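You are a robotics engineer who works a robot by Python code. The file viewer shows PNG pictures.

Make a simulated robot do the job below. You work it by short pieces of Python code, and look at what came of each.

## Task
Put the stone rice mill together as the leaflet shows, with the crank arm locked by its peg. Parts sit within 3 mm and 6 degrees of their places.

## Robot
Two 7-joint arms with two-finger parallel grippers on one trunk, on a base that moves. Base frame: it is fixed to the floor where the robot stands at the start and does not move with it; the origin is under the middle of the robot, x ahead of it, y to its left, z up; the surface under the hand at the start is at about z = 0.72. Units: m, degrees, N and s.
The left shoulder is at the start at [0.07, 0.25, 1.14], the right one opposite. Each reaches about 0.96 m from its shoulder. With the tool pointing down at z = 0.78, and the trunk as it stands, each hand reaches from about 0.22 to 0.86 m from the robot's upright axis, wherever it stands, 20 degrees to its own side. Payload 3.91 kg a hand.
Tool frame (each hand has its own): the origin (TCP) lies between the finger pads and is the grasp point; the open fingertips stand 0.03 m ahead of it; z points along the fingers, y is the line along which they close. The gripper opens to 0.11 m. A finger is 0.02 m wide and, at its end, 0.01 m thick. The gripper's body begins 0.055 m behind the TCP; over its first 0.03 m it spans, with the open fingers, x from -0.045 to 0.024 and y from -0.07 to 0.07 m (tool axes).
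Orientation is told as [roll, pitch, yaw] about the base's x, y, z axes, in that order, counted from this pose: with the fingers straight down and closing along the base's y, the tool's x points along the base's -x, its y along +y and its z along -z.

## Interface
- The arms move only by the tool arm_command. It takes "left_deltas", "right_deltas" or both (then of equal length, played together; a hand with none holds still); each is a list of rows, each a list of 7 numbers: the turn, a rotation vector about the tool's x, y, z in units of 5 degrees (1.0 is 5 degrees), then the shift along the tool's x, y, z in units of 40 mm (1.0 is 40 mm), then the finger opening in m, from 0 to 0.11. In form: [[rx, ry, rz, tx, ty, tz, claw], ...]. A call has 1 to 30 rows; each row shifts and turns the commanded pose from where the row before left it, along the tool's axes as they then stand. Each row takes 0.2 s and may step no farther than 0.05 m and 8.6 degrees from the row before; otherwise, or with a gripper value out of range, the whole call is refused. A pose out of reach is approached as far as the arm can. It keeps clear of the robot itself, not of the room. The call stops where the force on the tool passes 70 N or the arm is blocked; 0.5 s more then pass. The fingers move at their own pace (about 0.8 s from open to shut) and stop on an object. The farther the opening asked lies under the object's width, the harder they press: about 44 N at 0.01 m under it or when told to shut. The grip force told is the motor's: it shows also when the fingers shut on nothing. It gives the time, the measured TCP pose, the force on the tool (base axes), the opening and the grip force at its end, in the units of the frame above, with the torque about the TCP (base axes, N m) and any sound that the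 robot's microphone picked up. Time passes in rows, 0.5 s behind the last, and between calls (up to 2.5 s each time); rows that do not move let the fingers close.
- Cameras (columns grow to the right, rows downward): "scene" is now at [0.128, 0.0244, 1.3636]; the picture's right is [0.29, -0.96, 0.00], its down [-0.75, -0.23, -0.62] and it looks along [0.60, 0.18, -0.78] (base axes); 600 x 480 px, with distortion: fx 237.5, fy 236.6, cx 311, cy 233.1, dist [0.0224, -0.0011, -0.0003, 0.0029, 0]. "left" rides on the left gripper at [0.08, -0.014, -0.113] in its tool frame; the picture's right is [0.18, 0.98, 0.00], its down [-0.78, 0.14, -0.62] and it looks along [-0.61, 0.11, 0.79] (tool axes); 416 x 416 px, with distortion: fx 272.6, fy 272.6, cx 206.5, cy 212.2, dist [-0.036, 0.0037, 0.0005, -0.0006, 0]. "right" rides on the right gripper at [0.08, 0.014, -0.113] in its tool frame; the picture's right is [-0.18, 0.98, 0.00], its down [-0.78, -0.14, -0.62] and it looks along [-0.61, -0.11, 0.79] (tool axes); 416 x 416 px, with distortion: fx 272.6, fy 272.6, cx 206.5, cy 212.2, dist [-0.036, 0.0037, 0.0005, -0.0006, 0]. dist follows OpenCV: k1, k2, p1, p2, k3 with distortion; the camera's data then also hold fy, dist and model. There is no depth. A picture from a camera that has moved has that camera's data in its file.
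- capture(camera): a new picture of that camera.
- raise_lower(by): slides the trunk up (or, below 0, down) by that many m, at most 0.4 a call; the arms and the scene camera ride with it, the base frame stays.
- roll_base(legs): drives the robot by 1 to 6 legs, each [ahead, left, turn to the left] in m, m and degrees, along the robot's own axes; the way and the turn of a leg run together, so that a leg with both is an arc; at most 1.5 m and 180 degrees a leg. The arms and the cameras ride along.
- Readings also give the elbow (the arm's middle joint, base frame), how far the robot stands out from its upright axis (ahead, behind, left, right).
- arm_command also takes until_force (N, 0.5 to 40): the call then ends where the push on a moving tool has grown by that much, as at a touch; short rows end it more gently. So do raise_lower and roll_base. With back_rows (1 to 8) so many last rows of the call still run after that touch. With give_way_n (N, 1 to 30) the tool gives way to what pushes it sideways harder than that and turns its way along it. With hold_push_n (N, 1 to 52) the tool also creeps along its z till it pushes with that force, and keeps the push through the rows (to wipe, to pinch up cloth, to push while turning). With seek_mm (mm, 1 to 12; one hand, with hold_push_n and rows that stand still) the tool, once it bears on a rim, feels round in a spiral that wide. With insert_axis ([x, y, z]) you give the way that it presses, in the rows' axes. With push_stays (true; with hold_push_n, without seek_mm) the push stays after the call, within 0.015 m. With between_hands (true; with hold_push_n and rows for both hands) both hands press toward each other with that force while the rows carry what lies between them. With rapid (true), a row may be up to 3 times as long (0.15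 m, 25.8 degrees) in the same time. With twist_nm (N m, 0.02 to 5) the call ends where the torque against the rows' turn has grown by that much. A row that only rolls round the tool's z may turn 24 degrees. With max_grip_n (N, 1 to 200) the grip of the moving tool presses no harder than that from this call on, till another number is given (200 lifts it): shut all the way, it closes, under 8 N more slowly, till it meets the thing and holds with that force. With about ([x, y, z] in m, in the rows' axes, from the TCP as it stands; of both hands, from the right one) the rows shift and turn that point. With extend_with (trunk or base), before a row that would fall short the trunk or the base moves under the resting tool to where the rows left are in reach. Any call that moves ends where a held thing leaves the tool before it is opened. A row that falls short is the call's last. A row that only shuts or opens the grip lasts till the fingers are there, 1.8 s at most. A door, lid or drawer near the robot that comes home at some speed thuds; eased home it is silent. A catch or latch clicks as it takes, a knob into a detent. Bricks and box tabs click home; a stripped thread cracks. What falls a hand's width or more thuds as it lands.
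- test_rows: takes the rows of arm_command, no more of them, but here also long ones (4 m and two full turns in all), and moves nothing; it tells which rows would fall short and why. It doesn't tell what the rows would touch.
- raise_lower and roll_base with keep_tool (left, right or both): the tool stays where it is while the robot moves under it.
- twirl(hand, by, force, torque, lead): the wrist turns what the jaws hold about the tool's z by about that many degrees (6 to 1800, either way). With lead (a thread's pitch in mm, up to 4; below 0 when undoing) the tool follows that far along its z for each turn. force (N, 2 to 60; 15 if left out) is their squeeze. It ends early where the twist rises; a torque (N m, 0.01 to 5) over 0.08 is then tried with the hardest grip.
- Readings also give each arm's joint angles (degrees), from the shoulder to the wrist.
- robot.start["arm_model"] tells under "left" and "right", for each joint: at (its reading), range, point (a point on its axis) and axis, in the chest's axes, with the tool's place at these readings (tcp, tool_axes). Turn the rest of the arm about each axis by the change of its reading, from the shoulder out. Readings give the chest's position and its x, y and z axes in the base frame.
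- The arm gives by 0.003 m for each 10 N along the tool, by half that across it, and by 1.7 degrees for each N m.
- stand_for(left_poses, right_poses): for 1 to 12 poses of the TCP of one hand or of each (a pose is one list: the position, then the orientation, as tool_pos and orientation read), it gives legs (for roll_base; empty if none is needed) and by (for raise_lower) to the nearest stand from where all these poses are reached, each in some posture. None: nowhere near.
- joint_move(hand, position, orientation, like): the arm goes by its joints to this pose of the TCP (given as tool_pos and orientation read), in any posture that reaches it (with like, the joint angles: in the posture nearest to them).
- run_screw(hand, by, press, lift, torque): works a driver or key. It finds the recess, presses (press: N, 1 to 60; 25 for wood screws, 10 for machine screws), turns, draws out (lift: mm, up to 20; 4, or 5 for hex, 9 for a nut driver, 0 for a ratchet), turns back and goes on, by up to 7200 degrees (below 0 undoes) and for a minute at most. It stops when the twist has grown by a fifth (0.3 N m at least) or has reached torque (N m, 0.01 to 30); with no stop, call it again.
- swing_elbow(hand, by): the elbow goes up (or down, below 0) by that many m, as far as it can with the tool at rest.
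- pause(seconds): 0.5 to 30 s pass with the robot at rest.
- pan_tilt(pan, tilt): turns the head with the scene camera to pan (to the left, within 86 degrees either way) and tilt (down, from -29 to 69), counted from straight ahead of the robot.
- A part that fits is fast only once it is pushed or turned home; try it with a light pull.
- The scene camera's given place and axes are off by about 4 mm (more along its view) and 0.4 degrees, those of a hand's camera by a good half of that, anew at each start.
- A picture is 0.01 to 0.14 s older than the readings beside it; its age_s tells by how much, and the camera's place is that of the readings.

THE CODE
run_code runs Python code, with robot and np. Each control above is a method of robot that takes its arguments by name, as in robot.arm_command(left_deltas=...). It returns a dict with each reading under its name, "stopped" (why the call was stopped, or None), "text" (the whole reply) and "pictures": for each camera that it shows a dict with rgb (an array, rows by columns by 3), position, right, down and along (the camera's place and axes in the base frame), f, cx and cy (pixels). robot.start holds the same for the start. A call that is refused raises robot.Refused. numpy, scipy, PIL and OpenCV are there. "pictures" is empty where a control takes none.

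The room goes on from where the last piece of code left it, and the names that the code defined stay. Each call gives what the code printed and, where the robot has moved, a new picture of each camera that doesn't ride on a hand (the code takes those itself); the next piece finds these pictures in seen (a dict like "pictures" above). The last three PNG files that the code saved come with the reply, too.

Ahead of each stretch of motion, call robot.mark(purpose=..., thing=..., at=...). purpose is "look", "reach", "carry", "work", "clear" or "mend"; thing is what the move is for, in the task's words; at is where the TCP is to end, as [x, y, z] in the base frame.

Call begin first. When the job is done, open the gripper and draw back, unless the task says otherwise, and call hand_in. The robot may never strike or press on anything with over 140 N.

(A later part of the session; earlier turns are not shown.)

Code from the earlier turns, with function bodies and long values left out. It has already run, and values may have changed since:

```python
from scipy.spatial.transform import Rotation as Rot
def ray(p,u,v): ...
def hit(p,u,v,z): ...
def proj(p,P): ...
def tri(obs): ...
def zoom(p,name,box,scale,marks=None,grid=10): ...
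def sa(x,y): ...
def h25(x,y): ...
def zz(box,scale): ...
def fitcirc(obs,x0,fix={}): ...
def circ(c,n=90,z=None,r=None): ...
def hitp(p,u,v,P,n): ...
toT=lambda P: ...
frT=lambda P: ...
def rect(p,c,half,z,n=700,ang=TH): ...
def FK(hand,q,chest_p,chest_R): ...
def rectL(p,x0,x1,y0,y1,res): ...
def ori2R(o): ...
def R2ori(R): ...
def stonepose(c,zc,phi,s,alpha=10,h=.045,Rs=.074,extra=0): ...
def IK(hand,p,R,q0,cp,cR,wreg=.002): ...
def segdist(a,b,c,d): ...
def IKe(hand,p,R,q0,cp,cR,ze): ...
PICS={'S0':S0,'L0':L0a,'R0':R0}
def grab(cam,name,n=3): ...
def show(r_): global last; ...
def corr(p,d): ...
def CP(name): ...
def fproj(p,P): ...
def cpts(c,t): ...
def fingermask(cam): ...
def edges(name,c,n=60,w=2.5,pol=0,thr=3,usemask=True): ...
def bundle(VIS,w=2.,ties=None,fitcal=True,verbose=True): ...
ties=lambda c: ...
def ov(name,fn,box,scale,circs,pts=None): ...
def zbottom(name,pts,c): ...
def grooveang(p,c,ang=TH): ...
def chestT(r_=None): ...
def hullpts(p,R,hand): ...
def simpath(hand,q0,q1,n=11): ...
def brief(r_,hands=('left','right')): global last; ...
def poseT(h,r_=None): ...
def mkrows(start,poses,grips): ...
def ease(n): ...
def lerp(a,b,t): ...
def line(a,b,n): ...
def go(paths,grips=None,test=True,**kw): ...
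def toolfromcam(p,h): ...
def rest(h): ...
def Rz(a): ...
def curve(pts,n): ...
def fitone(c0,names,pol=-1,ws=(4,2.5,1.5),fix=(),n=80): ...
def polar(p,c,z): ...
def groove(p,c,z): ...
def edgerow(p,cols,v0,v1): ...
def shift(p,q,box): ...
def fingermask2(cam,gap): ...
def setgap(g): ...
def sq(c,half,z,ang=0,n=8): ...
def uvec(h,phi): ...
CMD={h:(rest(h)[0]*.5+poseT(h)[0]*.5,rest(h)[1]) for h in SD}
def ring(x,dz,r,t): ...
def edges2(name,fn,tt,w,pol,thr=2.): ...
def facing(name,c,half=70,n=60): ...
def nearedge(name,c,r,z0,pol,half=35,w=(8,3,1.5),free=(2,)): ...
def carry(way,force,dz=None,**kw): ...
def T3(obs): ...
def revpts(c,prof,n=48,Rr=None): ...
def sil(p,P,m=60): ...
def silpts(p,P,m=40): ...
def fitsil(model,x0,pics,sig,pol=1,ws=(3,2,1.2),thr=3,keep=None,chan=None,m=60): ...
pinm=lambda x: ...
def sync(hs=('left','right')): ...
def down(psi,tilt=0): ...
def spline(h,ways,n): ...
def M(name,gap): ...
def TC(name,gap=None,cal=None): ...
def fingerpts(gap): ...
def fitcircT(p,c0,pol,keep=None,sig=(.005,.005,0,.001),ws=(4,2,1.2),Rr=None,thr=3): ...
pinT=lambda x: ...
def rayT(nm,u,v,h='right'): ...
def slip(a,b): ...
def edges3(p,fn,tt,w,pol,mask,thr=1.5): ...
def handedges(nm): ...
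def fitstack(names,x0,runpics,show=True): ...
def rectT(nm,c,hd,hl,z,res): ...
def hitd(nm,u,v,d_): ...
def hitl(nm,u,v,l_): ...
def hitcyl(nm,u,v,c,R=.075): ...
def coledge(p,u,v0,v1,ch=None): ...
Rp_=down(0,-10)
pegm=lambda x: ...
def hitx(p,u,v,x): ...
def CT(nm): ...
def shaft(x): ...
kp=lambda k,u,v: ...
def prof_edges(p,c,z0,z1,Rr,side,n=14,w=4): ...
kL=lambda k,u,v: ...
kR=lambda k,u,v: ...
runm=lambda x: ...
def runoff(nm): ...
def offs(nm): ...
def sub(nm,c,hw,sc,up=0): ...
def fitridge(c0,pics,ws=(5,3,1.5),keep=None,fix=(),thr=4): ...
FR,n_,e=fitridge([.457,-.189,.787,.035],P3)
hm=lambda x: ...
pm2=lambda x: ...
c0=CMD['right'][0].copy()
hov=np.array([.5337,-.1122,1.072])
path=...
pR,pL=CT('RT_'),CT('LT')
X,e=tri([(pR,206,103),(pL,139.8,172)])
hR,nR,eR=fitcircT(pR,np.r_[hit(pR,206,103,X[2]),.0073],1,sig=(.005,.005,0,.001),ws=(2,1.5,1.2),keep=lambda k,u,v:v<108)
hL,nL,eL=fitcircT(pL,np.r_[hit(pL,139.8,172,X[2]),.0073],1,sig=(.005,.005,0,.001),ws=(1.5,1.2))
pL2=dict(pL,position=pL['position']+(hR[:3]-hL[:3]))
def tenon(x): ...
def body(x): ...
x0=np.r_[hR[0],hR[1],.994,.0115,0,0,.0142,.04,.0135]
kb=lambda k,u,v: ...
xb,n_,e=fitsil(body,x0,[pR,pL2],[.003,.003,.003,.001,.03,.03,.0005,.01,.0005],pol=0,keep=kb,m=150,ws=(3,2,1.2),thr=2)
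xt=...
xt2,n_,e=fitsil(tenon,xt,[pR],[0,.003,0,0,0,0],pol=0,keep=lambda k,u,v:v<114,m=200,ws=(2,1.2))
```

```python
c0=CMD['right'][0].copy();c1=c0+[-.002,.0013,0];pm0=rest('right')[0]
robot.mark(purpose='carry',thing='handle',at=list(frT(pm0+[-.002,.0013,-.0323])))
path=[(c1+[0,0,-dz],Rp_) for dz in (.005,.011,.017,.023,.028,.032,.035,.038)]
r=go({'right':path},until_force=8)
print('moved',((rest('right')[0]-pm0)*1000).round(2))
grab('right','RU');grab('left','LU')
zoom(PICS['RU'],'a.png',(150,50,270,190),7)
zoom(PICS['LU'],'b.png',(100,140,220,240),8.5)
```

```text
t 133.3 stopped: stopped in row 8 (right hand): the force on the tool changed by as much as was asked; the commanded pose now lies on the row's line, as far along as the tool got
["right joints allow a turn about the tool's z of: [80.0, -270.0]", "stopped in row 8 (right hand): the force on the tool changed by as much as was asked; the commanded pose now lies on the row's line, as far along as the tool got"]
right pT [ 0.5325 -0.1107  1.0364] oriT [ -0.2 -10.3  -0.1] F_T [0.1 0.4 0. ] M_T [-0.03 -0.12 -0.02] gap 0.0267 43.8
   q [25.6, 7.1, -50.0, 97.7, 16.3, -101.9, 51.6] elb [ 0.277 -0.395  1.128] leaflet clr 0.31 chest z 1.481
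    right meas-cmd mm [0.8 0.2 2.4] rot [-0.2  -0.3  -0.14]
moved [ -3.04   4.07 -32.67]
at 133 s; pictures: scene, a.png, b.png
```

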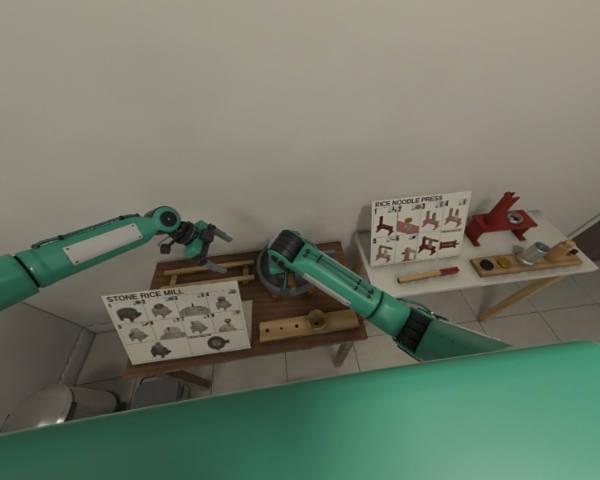

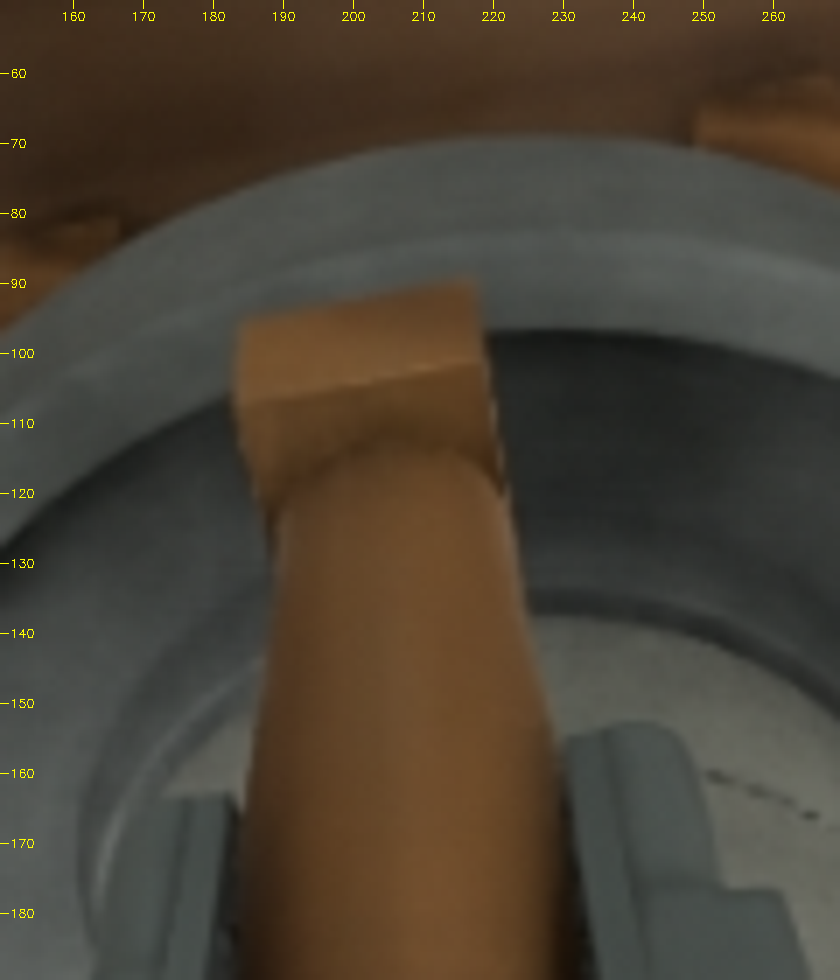

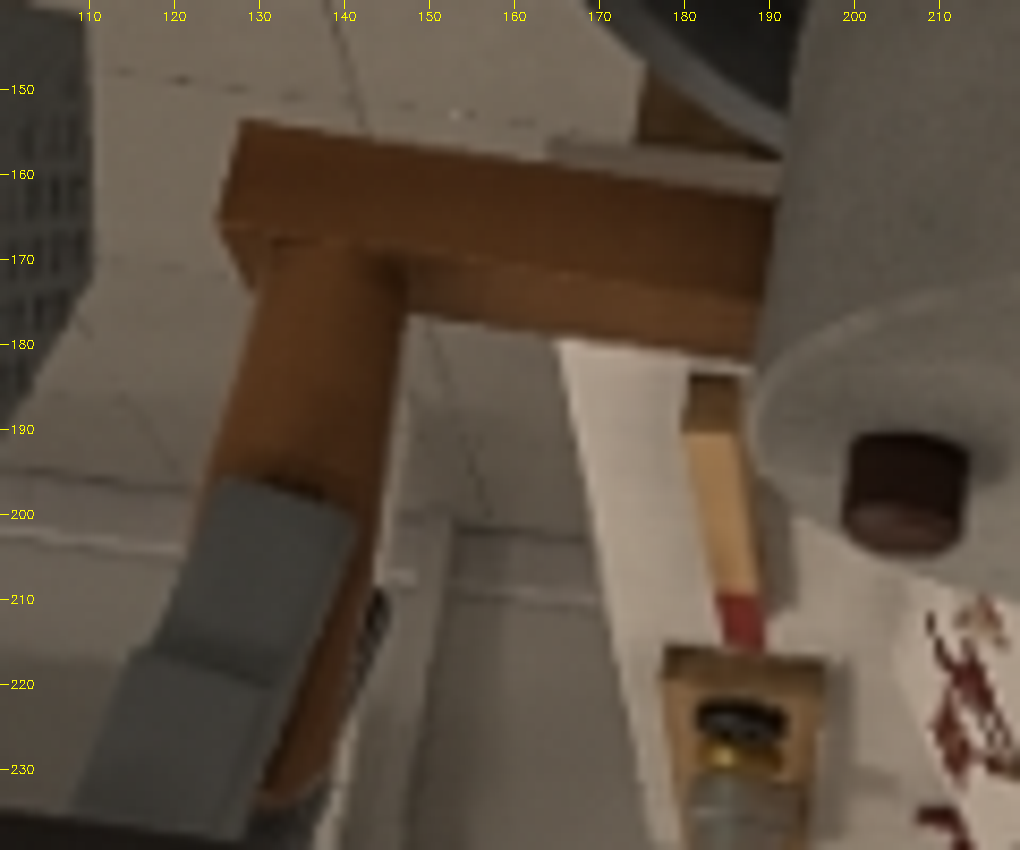

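```python
sync(('right',));c0,Rc=CMD['right'][0].copy(),CMD['right'][1].copy();print(c0)
robot.mark(purpose='clear',thing='handle',at=list(frT(c0+[-.045,0,.003])))
r=go({'right':[(c0,Rc),(c0+[-.006,0,.001],Rc),(c0+[-.022,0,.002],Rc),(c0+[-.042,-.003,.002],Rc)]},{'right':[.05,.052,.056,.06]})
tg=np.array([.4545-.0007,-.1897,.8005])
robot.mark(purpose='reach',thing='funnel',at=list(frT(tg)))
path=spline('right',[(np.array([.463,-.14,1.005]),Rp_),(np.array([.455,-.18,.93]),Rp_),(np.array([tg[0],tg[1],.865]),Rp_),(tg,Rp_)],13)
print(np.array([p[0] for p in path]).round(3))
r=go({'right':path},{'right':list(np.linspace(.066,.094,6))})
grab('right','RV');grab('left','LV')
zoom(PICS['RV'],'a.png',(60,60,360,270),3.4);zoom(PICS['LV'],'b.png',(40,40,300,260),4)
print(rest('right'))
```

```text
[ 0.5324 -0.1099  1.0363]
t 134.8 stopped: None
["right joints allow a turn about the tool's z of: [90.0, -290.0]"]
right pT [ 0.4893 -0.1157  1.0364] oriT [ -0.4 -10.3  -0.1] F_T [ 0.3  1.2 -0.2] M_T [-0.01  0.   -0.02] gap 0.0599 0.0
   q [21.6, 8.9, -51.4, 104.2, 14.5, -104.2, 53.8] elb [ 0.251 -0.408  1.116] leaflet clr 0.324 chest z 1.481
    right meas-cmd mm [-1.2 -2.8 -1.9] rot [-0.2   0.01 -0.09]
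[[ 0.485 -0.117  1.034]
 [ 0.473 -0.127  1.022]
 [ 0.463 -0.14   1.005]
 [ 0.46  -0.153  0.986]
 [ 0.457 -0.165  0.965]
 [ 0.456 -0.176  0.943]
 [ 0.455 -0.182  0.92 ]
 [ 0.454 -0.187  0.897]
 [ 0.454 -0.19   0.873]
 [ 0.454 -0.19   0.849]
 [ 0.454 -0.19   0.825]
 [ 0.454 -0.19   0.807]
 [ 0.454 -0.19   0.8  ]]
t 137.8 stopped: None
["right joints allow a turn about the tool's z of: [120.0, -290.0]"]
right pT [ 0.4531 -0.1894  0.8007] oriT [-0.2 -9.5  0.1] F_T [ 0.6  0.4 -0.2] M_T [ 0.01 -0.02 -0.03] gap 0.0934 0.1
   q [10.9, 15.2, -53.7, 80.4, 10.4, -69.2, 50.4] elb [ 0.178 -0.45   1.1  ] leaflet clr 0.297 chest z 1.481
    right meas-cmd mm [-0.7  0.3  0.2] rot [-0.2   0.5   0.07]
(array([ 0.4535, -0.1896,  0.8003]), array([[-0.9857, -0.0003,  0.1685],
       [-0.0011,  1.    , -0.0044],
       [-0.1685, -0.0045, -0.9857]]))
at 138 s; pictures: scene, a.png, b.png
```

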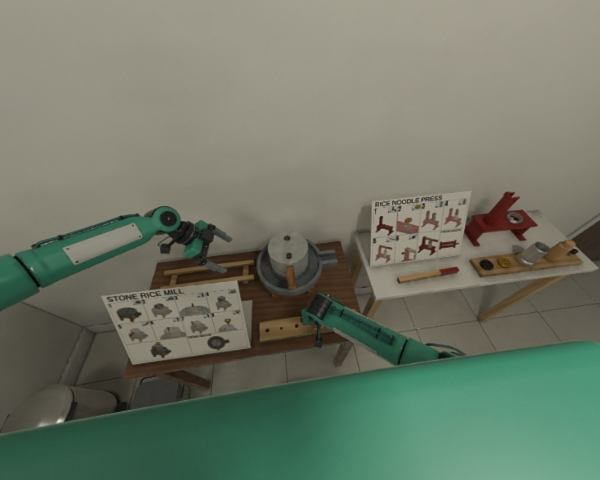

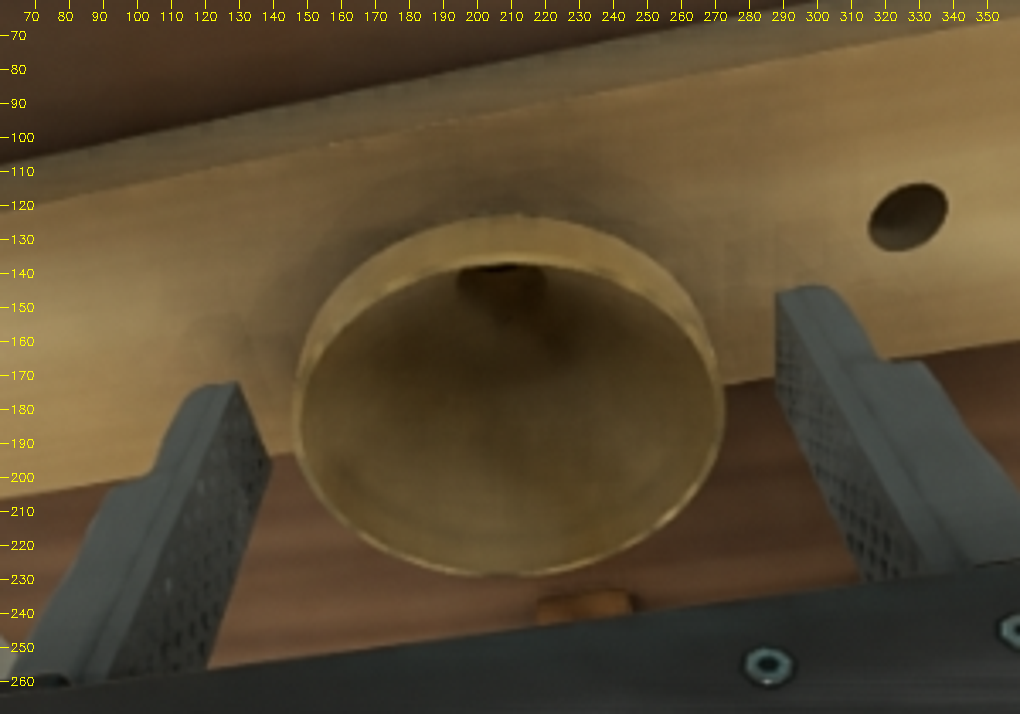

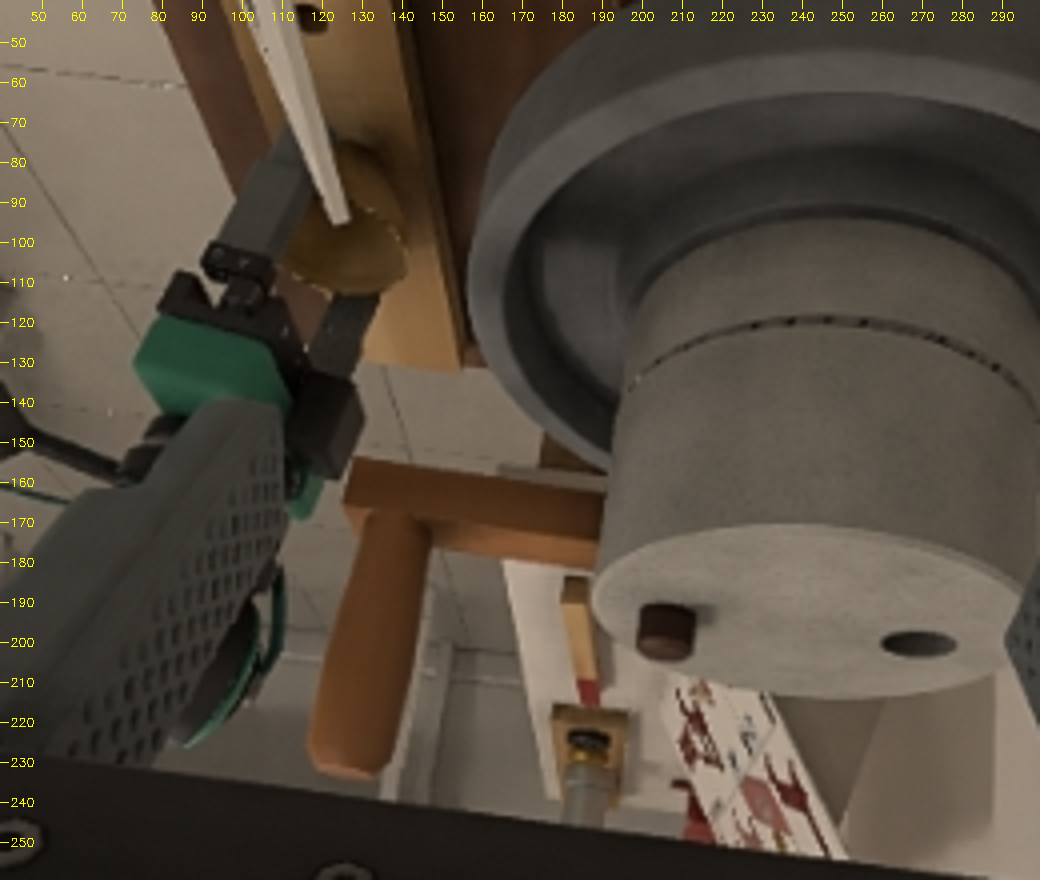

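```python
pV=CT('RV');pV['mask']=fingermask2('R',.0934)
FR2,n_,e=fitridge(FR,[pV],fix=(3,),ws=(3,1.5),thr=3);print(FR2.round(4),n_,e)
pj,Rj=rest('right');print('band centre in tool',(Rj.T@(FR2[:3]-[0,0,.005]-pj)).round(4))
pL=CT('LV')
xh,n_,e=fitsil(body,np.r_[.5353,-.1124,.9615,xb[3],0,0,xb[6:]],[pL],[.003,0,.003,0,0,.05,0,0,0],pol=0,keep=lambda k,u,v:v>177,m=120,ws=(3,2,1.2),thr=2)
print('handle',xh.round(4),np.degrees(xh[4:6]),n_,e)
zoom(PICS['LV'],'b.png',(100,150,200,245),10,silpts(pL,body(xh),80))
```

```text
[ 0.4578 -0.1905  0.7872  0.0352] [54] 0.1933683982309062
band centre in tool [-0.0011 -0.0009  0.0185]
handle [ 0.5348 -0.1124  0.9615  0.011   0.     -0.0212  0.014   0.0454  0.0135] [ 0.     -1.2119] [94] 0.18252416938969296
at 138 s; pictures: b.png
```

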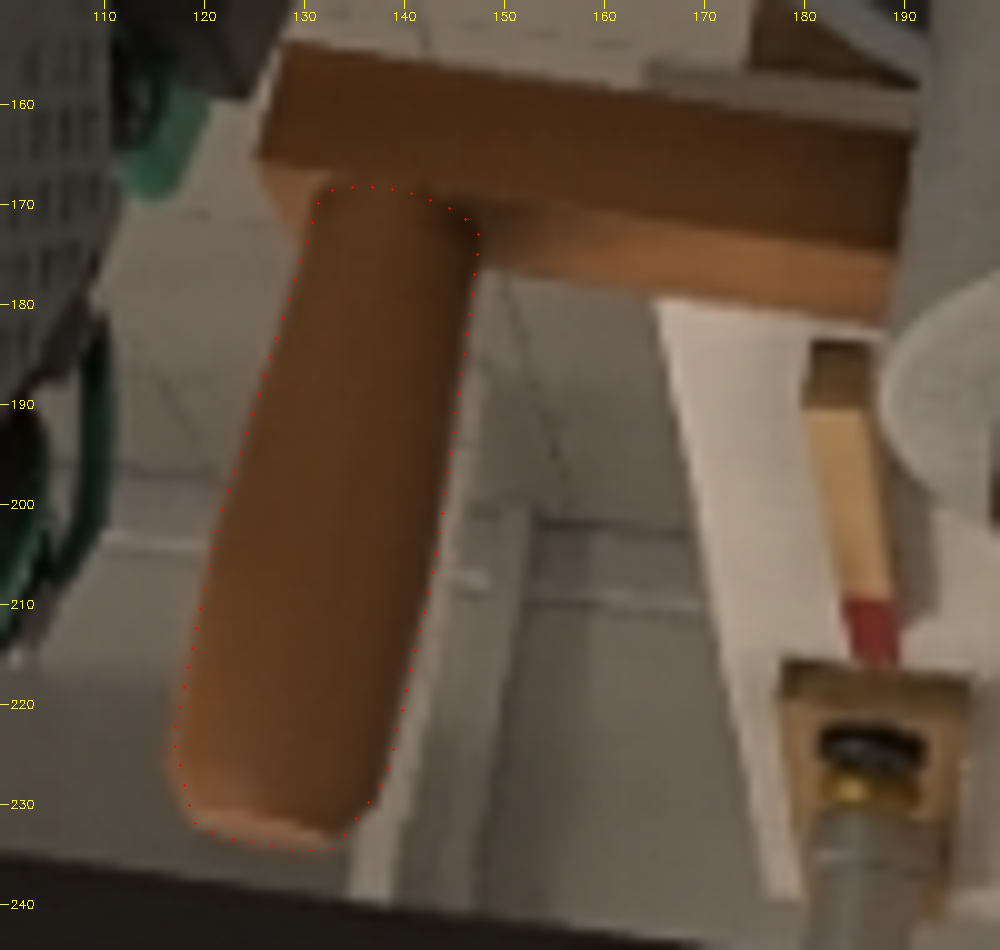

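```python
pq,lq=CT('RQ'),CT('LV')
fR=fitcircT(pq,np.r_[hit(pq,224,227,.981),.0127],1,sig=(.005,.005,0,.001),ws=(3,2,1.2))[0]
fL=fitcircT(lq,np.r_[hit(lq,269,200.5,.981),.0127],1,sig=(.005,.005,0,.001),ws=(2,1.2))[0]
print(fR.round(4),fL.round(4))
robot.mark(purpose='reach',thing='funnel',at=list(frT(CMD['right'][0])))
r=go({'right':[CMD['right']]},{'right':0.0},max_grip_n=22)
grab('right','RW');zoom(PICS['RW'],'a.png',(100,100,320,250),4.5)
```

```text
[ 0.7145 -0.1099  0.981   0.0126] [ 0.7151 -0.1099  0.981   0.0126]
t 139.1 stopped: None
["right joints allow a turn about the tool's z of: [120.0, -290.0]"]
right pT [ 0.4517 -0.1907  0.8005] oriT [-0.1 -9.7 -0. ] F_T [ 1.2 -0.4  1.6] M_T [-0.06 -0.03  0.02] gap 0.0712 22.0
   q [10.8, 15.3, -53.6, 80.6, 10.3, -69.0, 50.5] elb [ 0.177 -0.451  1.1  ] leaflet clr 0.298 chest z 1.481
    right meas-cmd mm [-2.1 -1.  -0. ] rot [-0.1   0.3  -0.02]
at 139 s; pictures: scene, a.png
```

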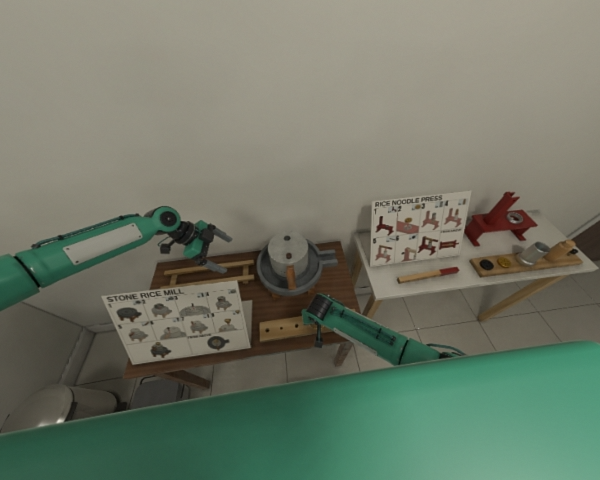

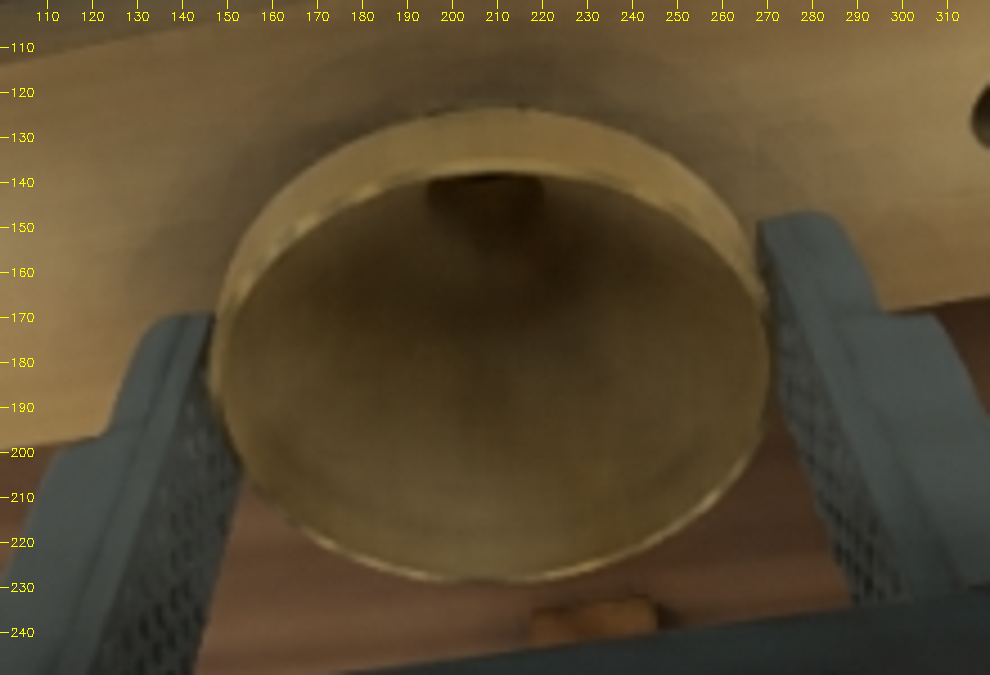

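```python
c0=CMD['right'][0].copy()
hov=np.array([.711,-.1097,1.076])
robot.mark(purpose='carry',thing='funnel',at=list(frT(hov)))
path=spline('right',[(c0+[0,0,.07],Rp_),(np.array([.468,-.199,1.0]),Rp_),(np.array([.54,-.203,1.072]),Rp_),(np.array([.64,-.168,1.088]),Rp_),(hov,Rp_)],21)
print(np.array([p[0] for p in path]).round(3))
r=go({'right':path})
grab('right','RX');grab('left','LX');grab('scene','SX')
zoom(PICS['RX'],'a.png',(110,40,310,250),4.8)
zoom(PICS['LX'],'b.png',(210,160,330,270),8.5)
```

```text
[[ 0.454 -0.19   0.808]
 [ 0.454 -0.19   0.829]
 [ 0.454 -0.19   0.856]
 [ 0.454 -0.19   0.882]
 [ 0.455 -0.191  0.909]
 [ 0.458 -0.193  0.937]
 [ 0.461 -0.196  0.964]
 [ 0.465 -0.198  0.988]
 [ 0.472 -0.2    1.01 ]
 [ 0.487 -0.201  1.033]
 [ 0.508 -0.202  1.054]
 [ 0.531 -0.203  1.069]
 [ 0.553 -0.202  1.076]
 [ 0.578 -0.195  1.081]
 [ 0.604 -0.185  1.085]
 [ 0.629 -0.174  1.088]
 [ 0.651 -0.162  1.088]
 [ 0.672 -0.147  1.086]
 [ 0.692 -0.129  1.082]
 [ 0.706 -0.115  1.078]
 [ 0.711 -0.11   1.076]]
t 143.7 stopped: None
["right joints allow a turn about the tool's z of: [120.0, -230.0]"]
right pT [ 0.7114 -0.1137  1.0752] oriT [-0.1 -9.7 -0. ] F_T [0.2 0.6 0.4] M_T [0.   0.   0.02] gap 0.0712 21.3
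   q [45.9, -0.2, -44.8, 66.1, 24.3, -93.0, 40.0] elb [ 0.391 -0.345  1.214] leaflet clr 0.357 chest z 1.482
    right meas-cmd mm [ 0.4 -4.  -0.8] rot [-0.1   0.3  -0.02]
at 144 s; pictures: scene, a.png, b.png
```

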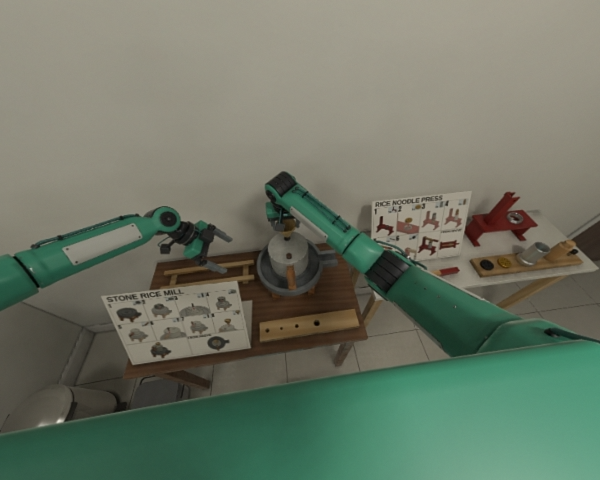

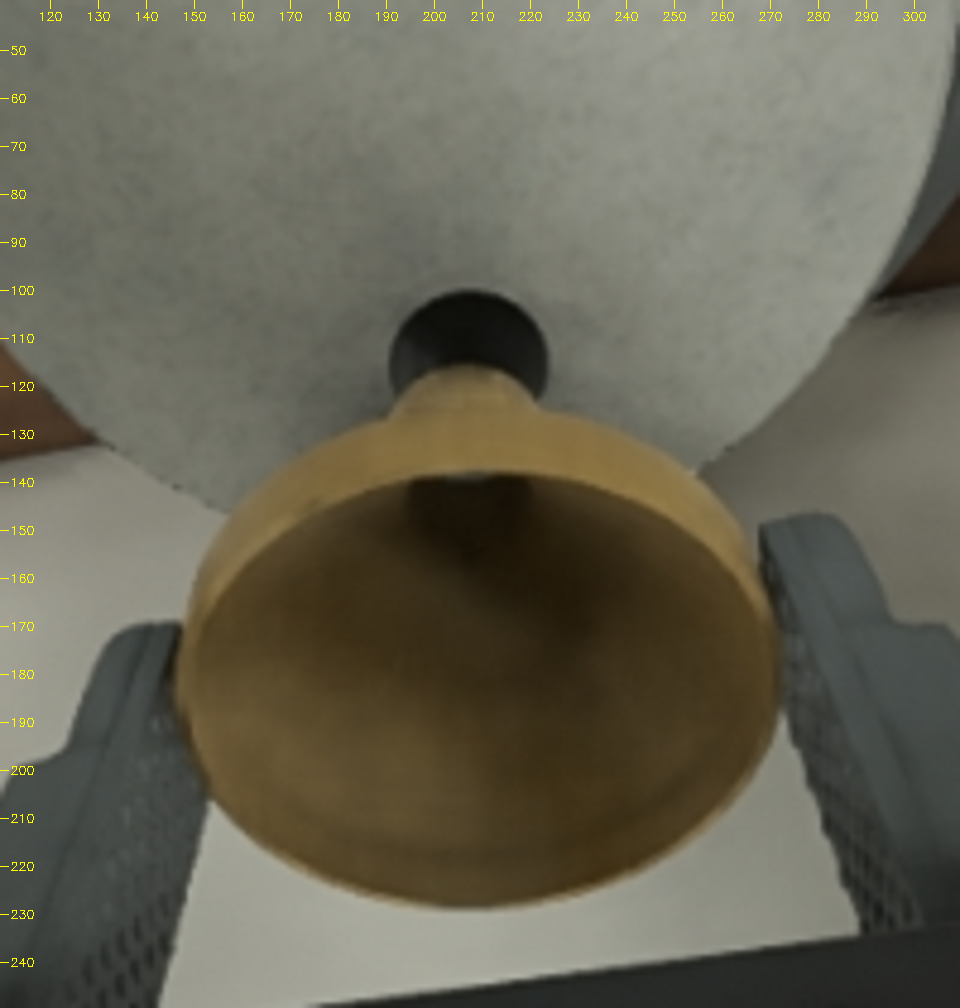

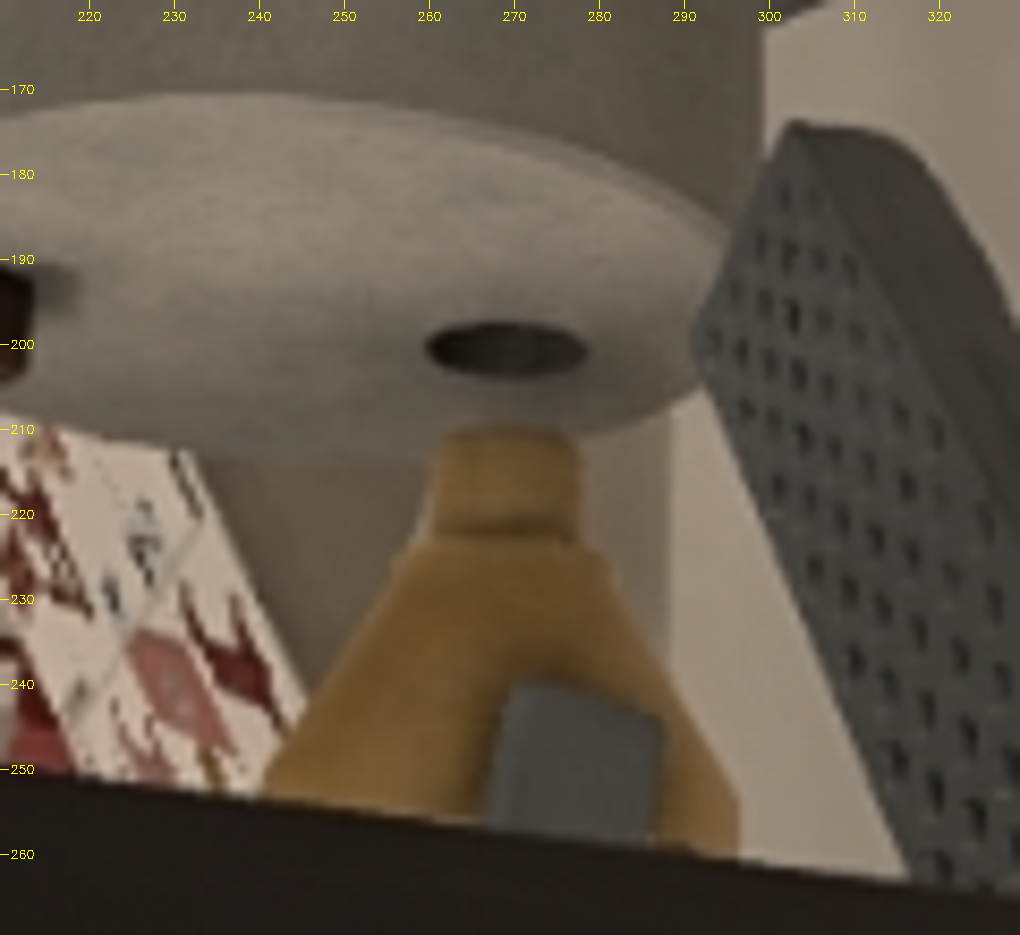

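```python
pR,pL=CT('RX'),CT('LX')
hR,nR,eR=fitcircT(pR,np.r_[hit(pR,207.3,115,.981),.0126],1,sig=(.005,.005,0,.0003),ws=(3,2,1.2),keep=lambda k,u,v:v<116)
hL,nL,eL=fitcircT(pL,np.r_[hit(pL,269,200.5,.981),.0126],1,sig=(.005,.005,0,.001),ws=(2,1.2))
print(hR.round(4),nR,eR,hL.round(4),nL,eL)
pL2=dict(pL,position=pL['position']+(hR[:3]-hL[:3]))
def spout(x):
    return revpts(np.array(x[:3]),[(0,x[3]-x[6]),(.003,x[3]),(.03,x[3])],48,Rot.from_rotvec([x[4],x[5],0]).as_matrix())
ch=[1,.3,-1.3]
xs,n_,e=fitsil(spout,np.r_[hR[0],hR[1],.996,.0112,0,0,.001],[pR,pL2],[.003,.003,.003,.001,0,0,.001],pol=-1,keep=lambda k,u,v:(v<123) if k==0 else v<221,m=150,ws=(3,2,1.2),chan=ch)
print('spout',xs.round(4),n_,e,'tip-hole',((xs[:3]-hR[:3])*1000).round(2))
pR['mask']=fingermask2('R',.0712)
rim=lambda x:revpts(np.array(x[:3]),[(0,x[3]),(-.01,x[3])],96)
xr,n_,e=fitsil(rim,np.r_[xs[:2],1.0625,.036],[pR],[.003,.003,.003,.0002],pol=-1,keep=lambda k,u,v:not(185<u<228 and v<135),m=150,ws=(3,2,1.2),chan=ch);print('rim',xr.round(4),n_,e)
zoom(PICS['RX'],'a.png',(175,90,245,150),13,np.vstack([silpts(pR,spout(xs),60),silpts(pR,rim(xr),150),fproj(pR,revpts(hR[:3],[(0,hR[3])],24))]))
zoom(PICS['LX'],'b.png',(235,190,305,265),12,np.vstack([silpts(pL2,spout(xs),60),silpts(pL2,rim(xr),100),fproj(pL2,revpts(hR[:3],[(0,hR[3])],24))]))
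print(rest('right')[0],CMD['right'][0])
```

```text
[ 0.7146 -0.1118  0.981   0.0127] [30] 0.10810458630925678 [ 0.7152 -0.1103  0.981   0.0127] [60] 0.1138498491232274
spout [ 0.7159 -0.1132  0.9973  0.0119  0.      0.      0.0014] [34, 65] 0.18309609784464242 tip-hole [ 1.26 -1.36 16.31]
rim [ 0.7166 -0.1134  1.0618  0.036 ] [90] 0.18499800852695658
[ 0.7111 -0.1128  1.0753] [ 0.711  -0.1097  1.076 ]
at 144 s; pictures: a.png, b.png
```

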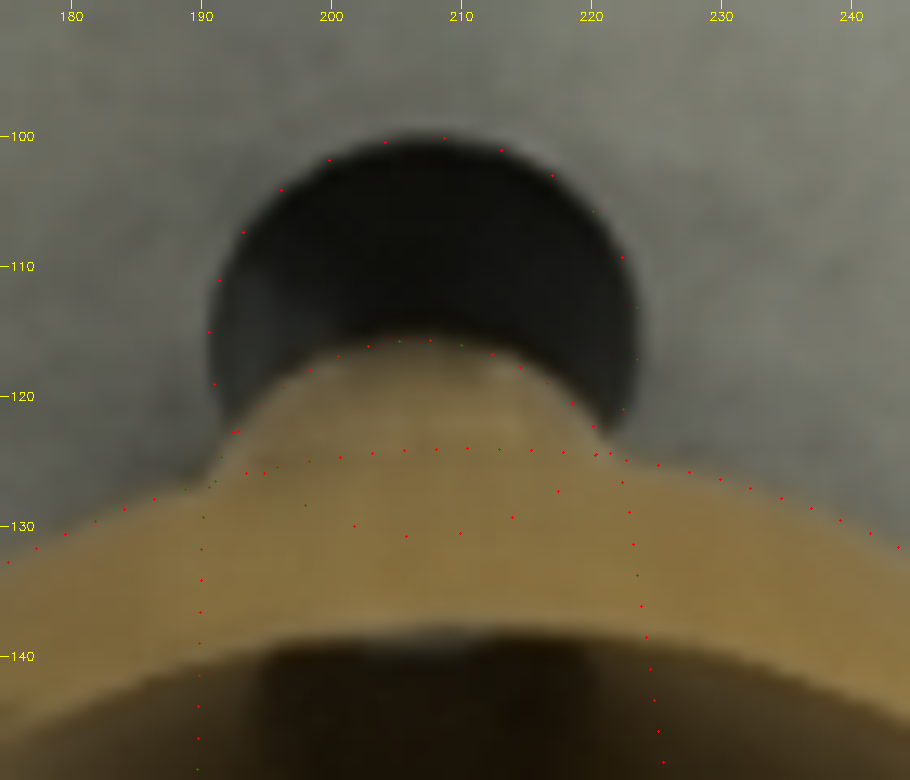

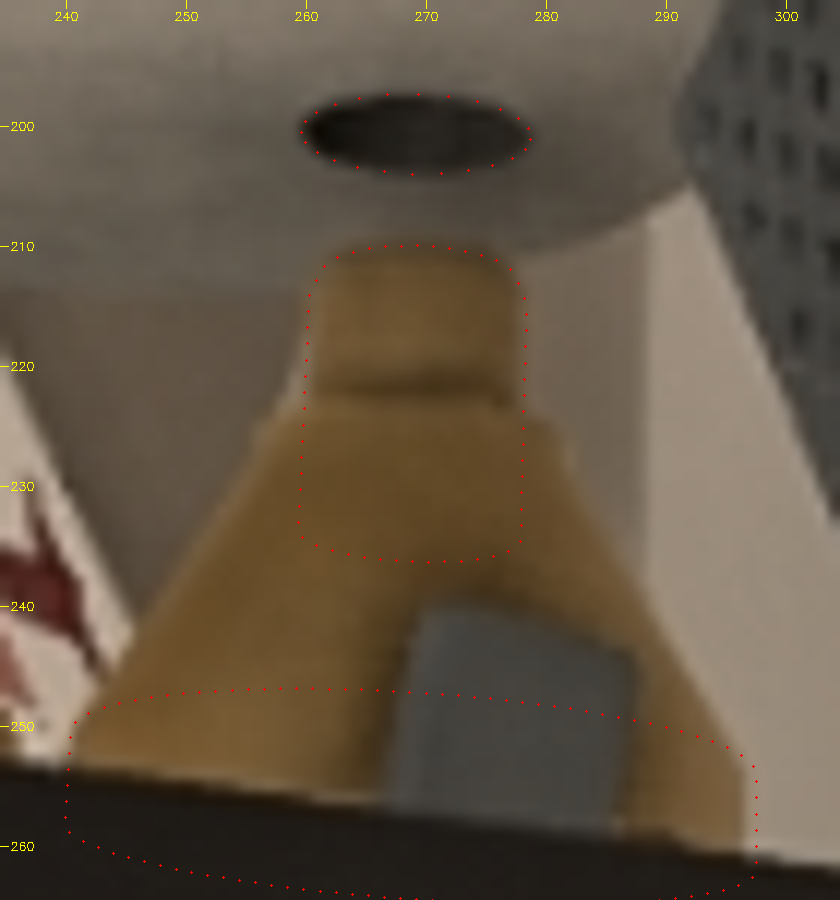

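```python
c0=CMD['right'][0].copy();c1=c0+[-.0012,.0012,0];pm0=rest('right')[0]
robot.mark(purpose='carry',thing='funnel',at=list(frT(pm0+[-.0012,.0012,-.0355])))
path=[(c1+[0,0,-dz],Rp_) for dz in (.006,.012,.018,.024,.030,.035,.039,.042)]
r=go({'right':path},until_force=8)
print('moved',((rest('right')[0]-pm0)*1000).round(2))
grab('right','RY');grab('left','LY')
zoom(PICS['RY'],'a.png',(110,40,310,250),4.8)
zoom(PICS['LY'],'b.png',(210,160,330,270),8.5)
```

```text
t 146.2 stopped: stopped in row 8 (right hand): the force on the tool changed by as much as was asked; the commanded pose now lies on the row's line, as far along as the tool got
["right joints allow a turn about the tool's z of: [120.0, -230.0]", "stopped in row 8 (right hand): the force on the tool changed by as much as was asked; the commanded pose now lies on the row's line, as far along as the tool got"]
right pT [ 0.7106 -0.1092  1.039 ] oriT [-0.2 -9.7  0. ] F_T [ 0.6 -0.8  0.3] M_T [-0.07 -0.03  0.01] gap 0.0712 21.7
   q [44.4, -1.0, -45.5, 62.2, 23.0, -88.7, 39.4] elb [ 0.383 -0.34   1.206] leaflet clr 0.328 chest z 1.482
    right meas-cmd mm [ 0.8 -0.7  5. ] rot [-0.2   0.3  -0.03]
moved [ -0.75   2.67 -36.06]
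at 146 s; pictures: scene, a.png, b.png
```

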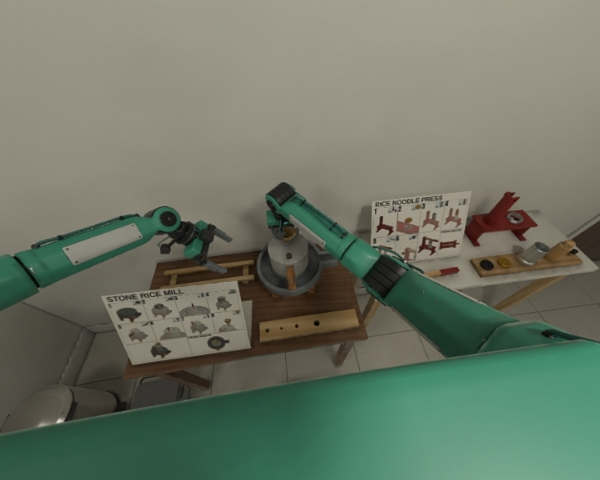

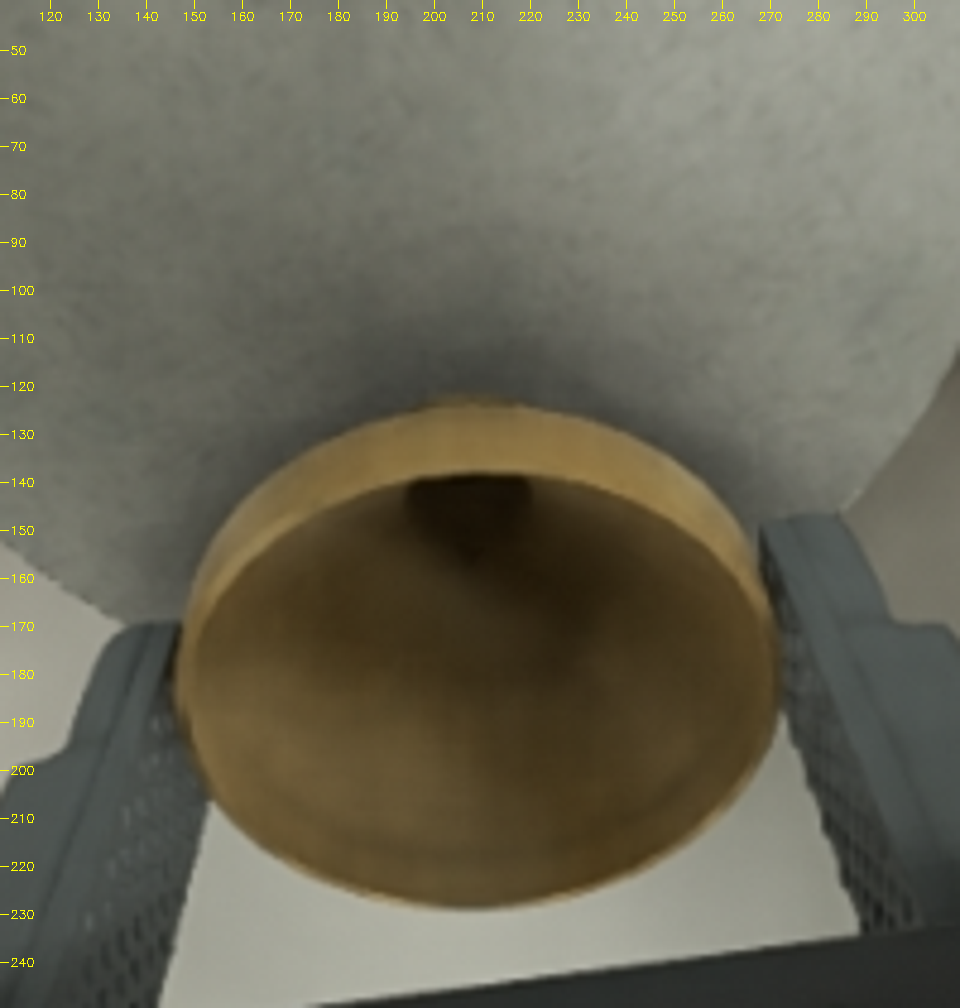

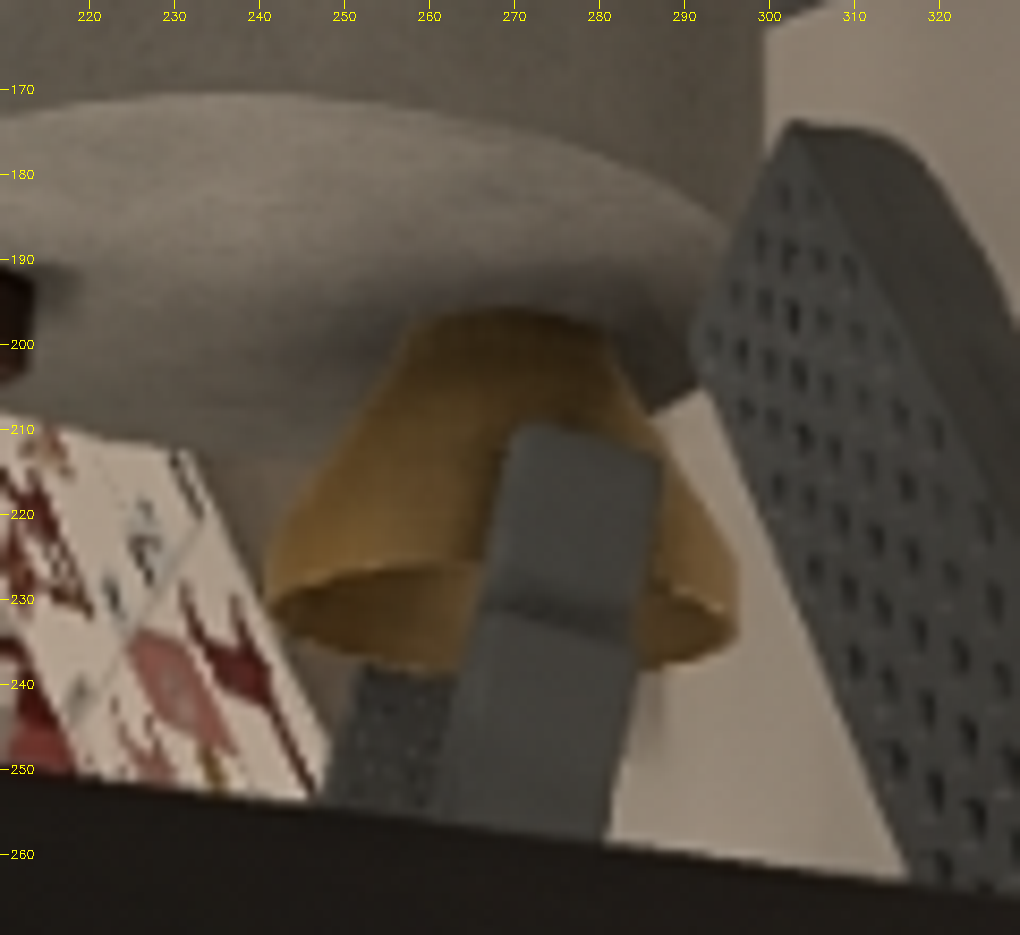

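```python
sync(('right',));c0,Rc=CMD['right'][0].copy(),CMD['right'][1].copy()
end=np.array([.54,-.25,1.18])
robot.mark(purpose='clear',thing='funnel',at=list(frT(end)))
path=[(c0,Rc)]+spline('right',[(c0+[-.004,0,.055],Rc),(np.array([.65,-.155,1.15]),Rp_),(end,Rp_)],12)
r=go({'right':path},{'right':[.1,.11]},max_grip_n=200)
grab('right','RZ');grab('left','LZ');grab('scene','SZ')
zoom(PICS['RZ'],'a.png',(150,0,416,260),3.8)
zoom(PICS['LZ'],'b.png',(100,20,360,260),4)
zoom(PICS['SZ'],'c.png',(95,215,375,375),4)
```

```text
t 149.5 stopped: None
["right joints allow a turn about the tool's z of: [120.0, -250.0]"]
right pT [ 0.5401 -0.2497  1.179 ] oriT [  0.2 -10.1  -0.2] F_T [-0.1 -1.1 -0.1] M_T [-0.03 -0.06 -0.01] gap 0.1101 0.1
   q [42.7, 31.4, -51.8, 116.8, 47.0, -107.9, 61.0] elb [ 0.339 -0.556  1.233] leaflet clr 0.505 chest z 1.482
    right meas-cmd mm [ 0.1  0.3 -1. ] rot [ 0.2  -0.1  -0.17]
at 149 s; pictures: scene, a.png, b.png, c.png
```

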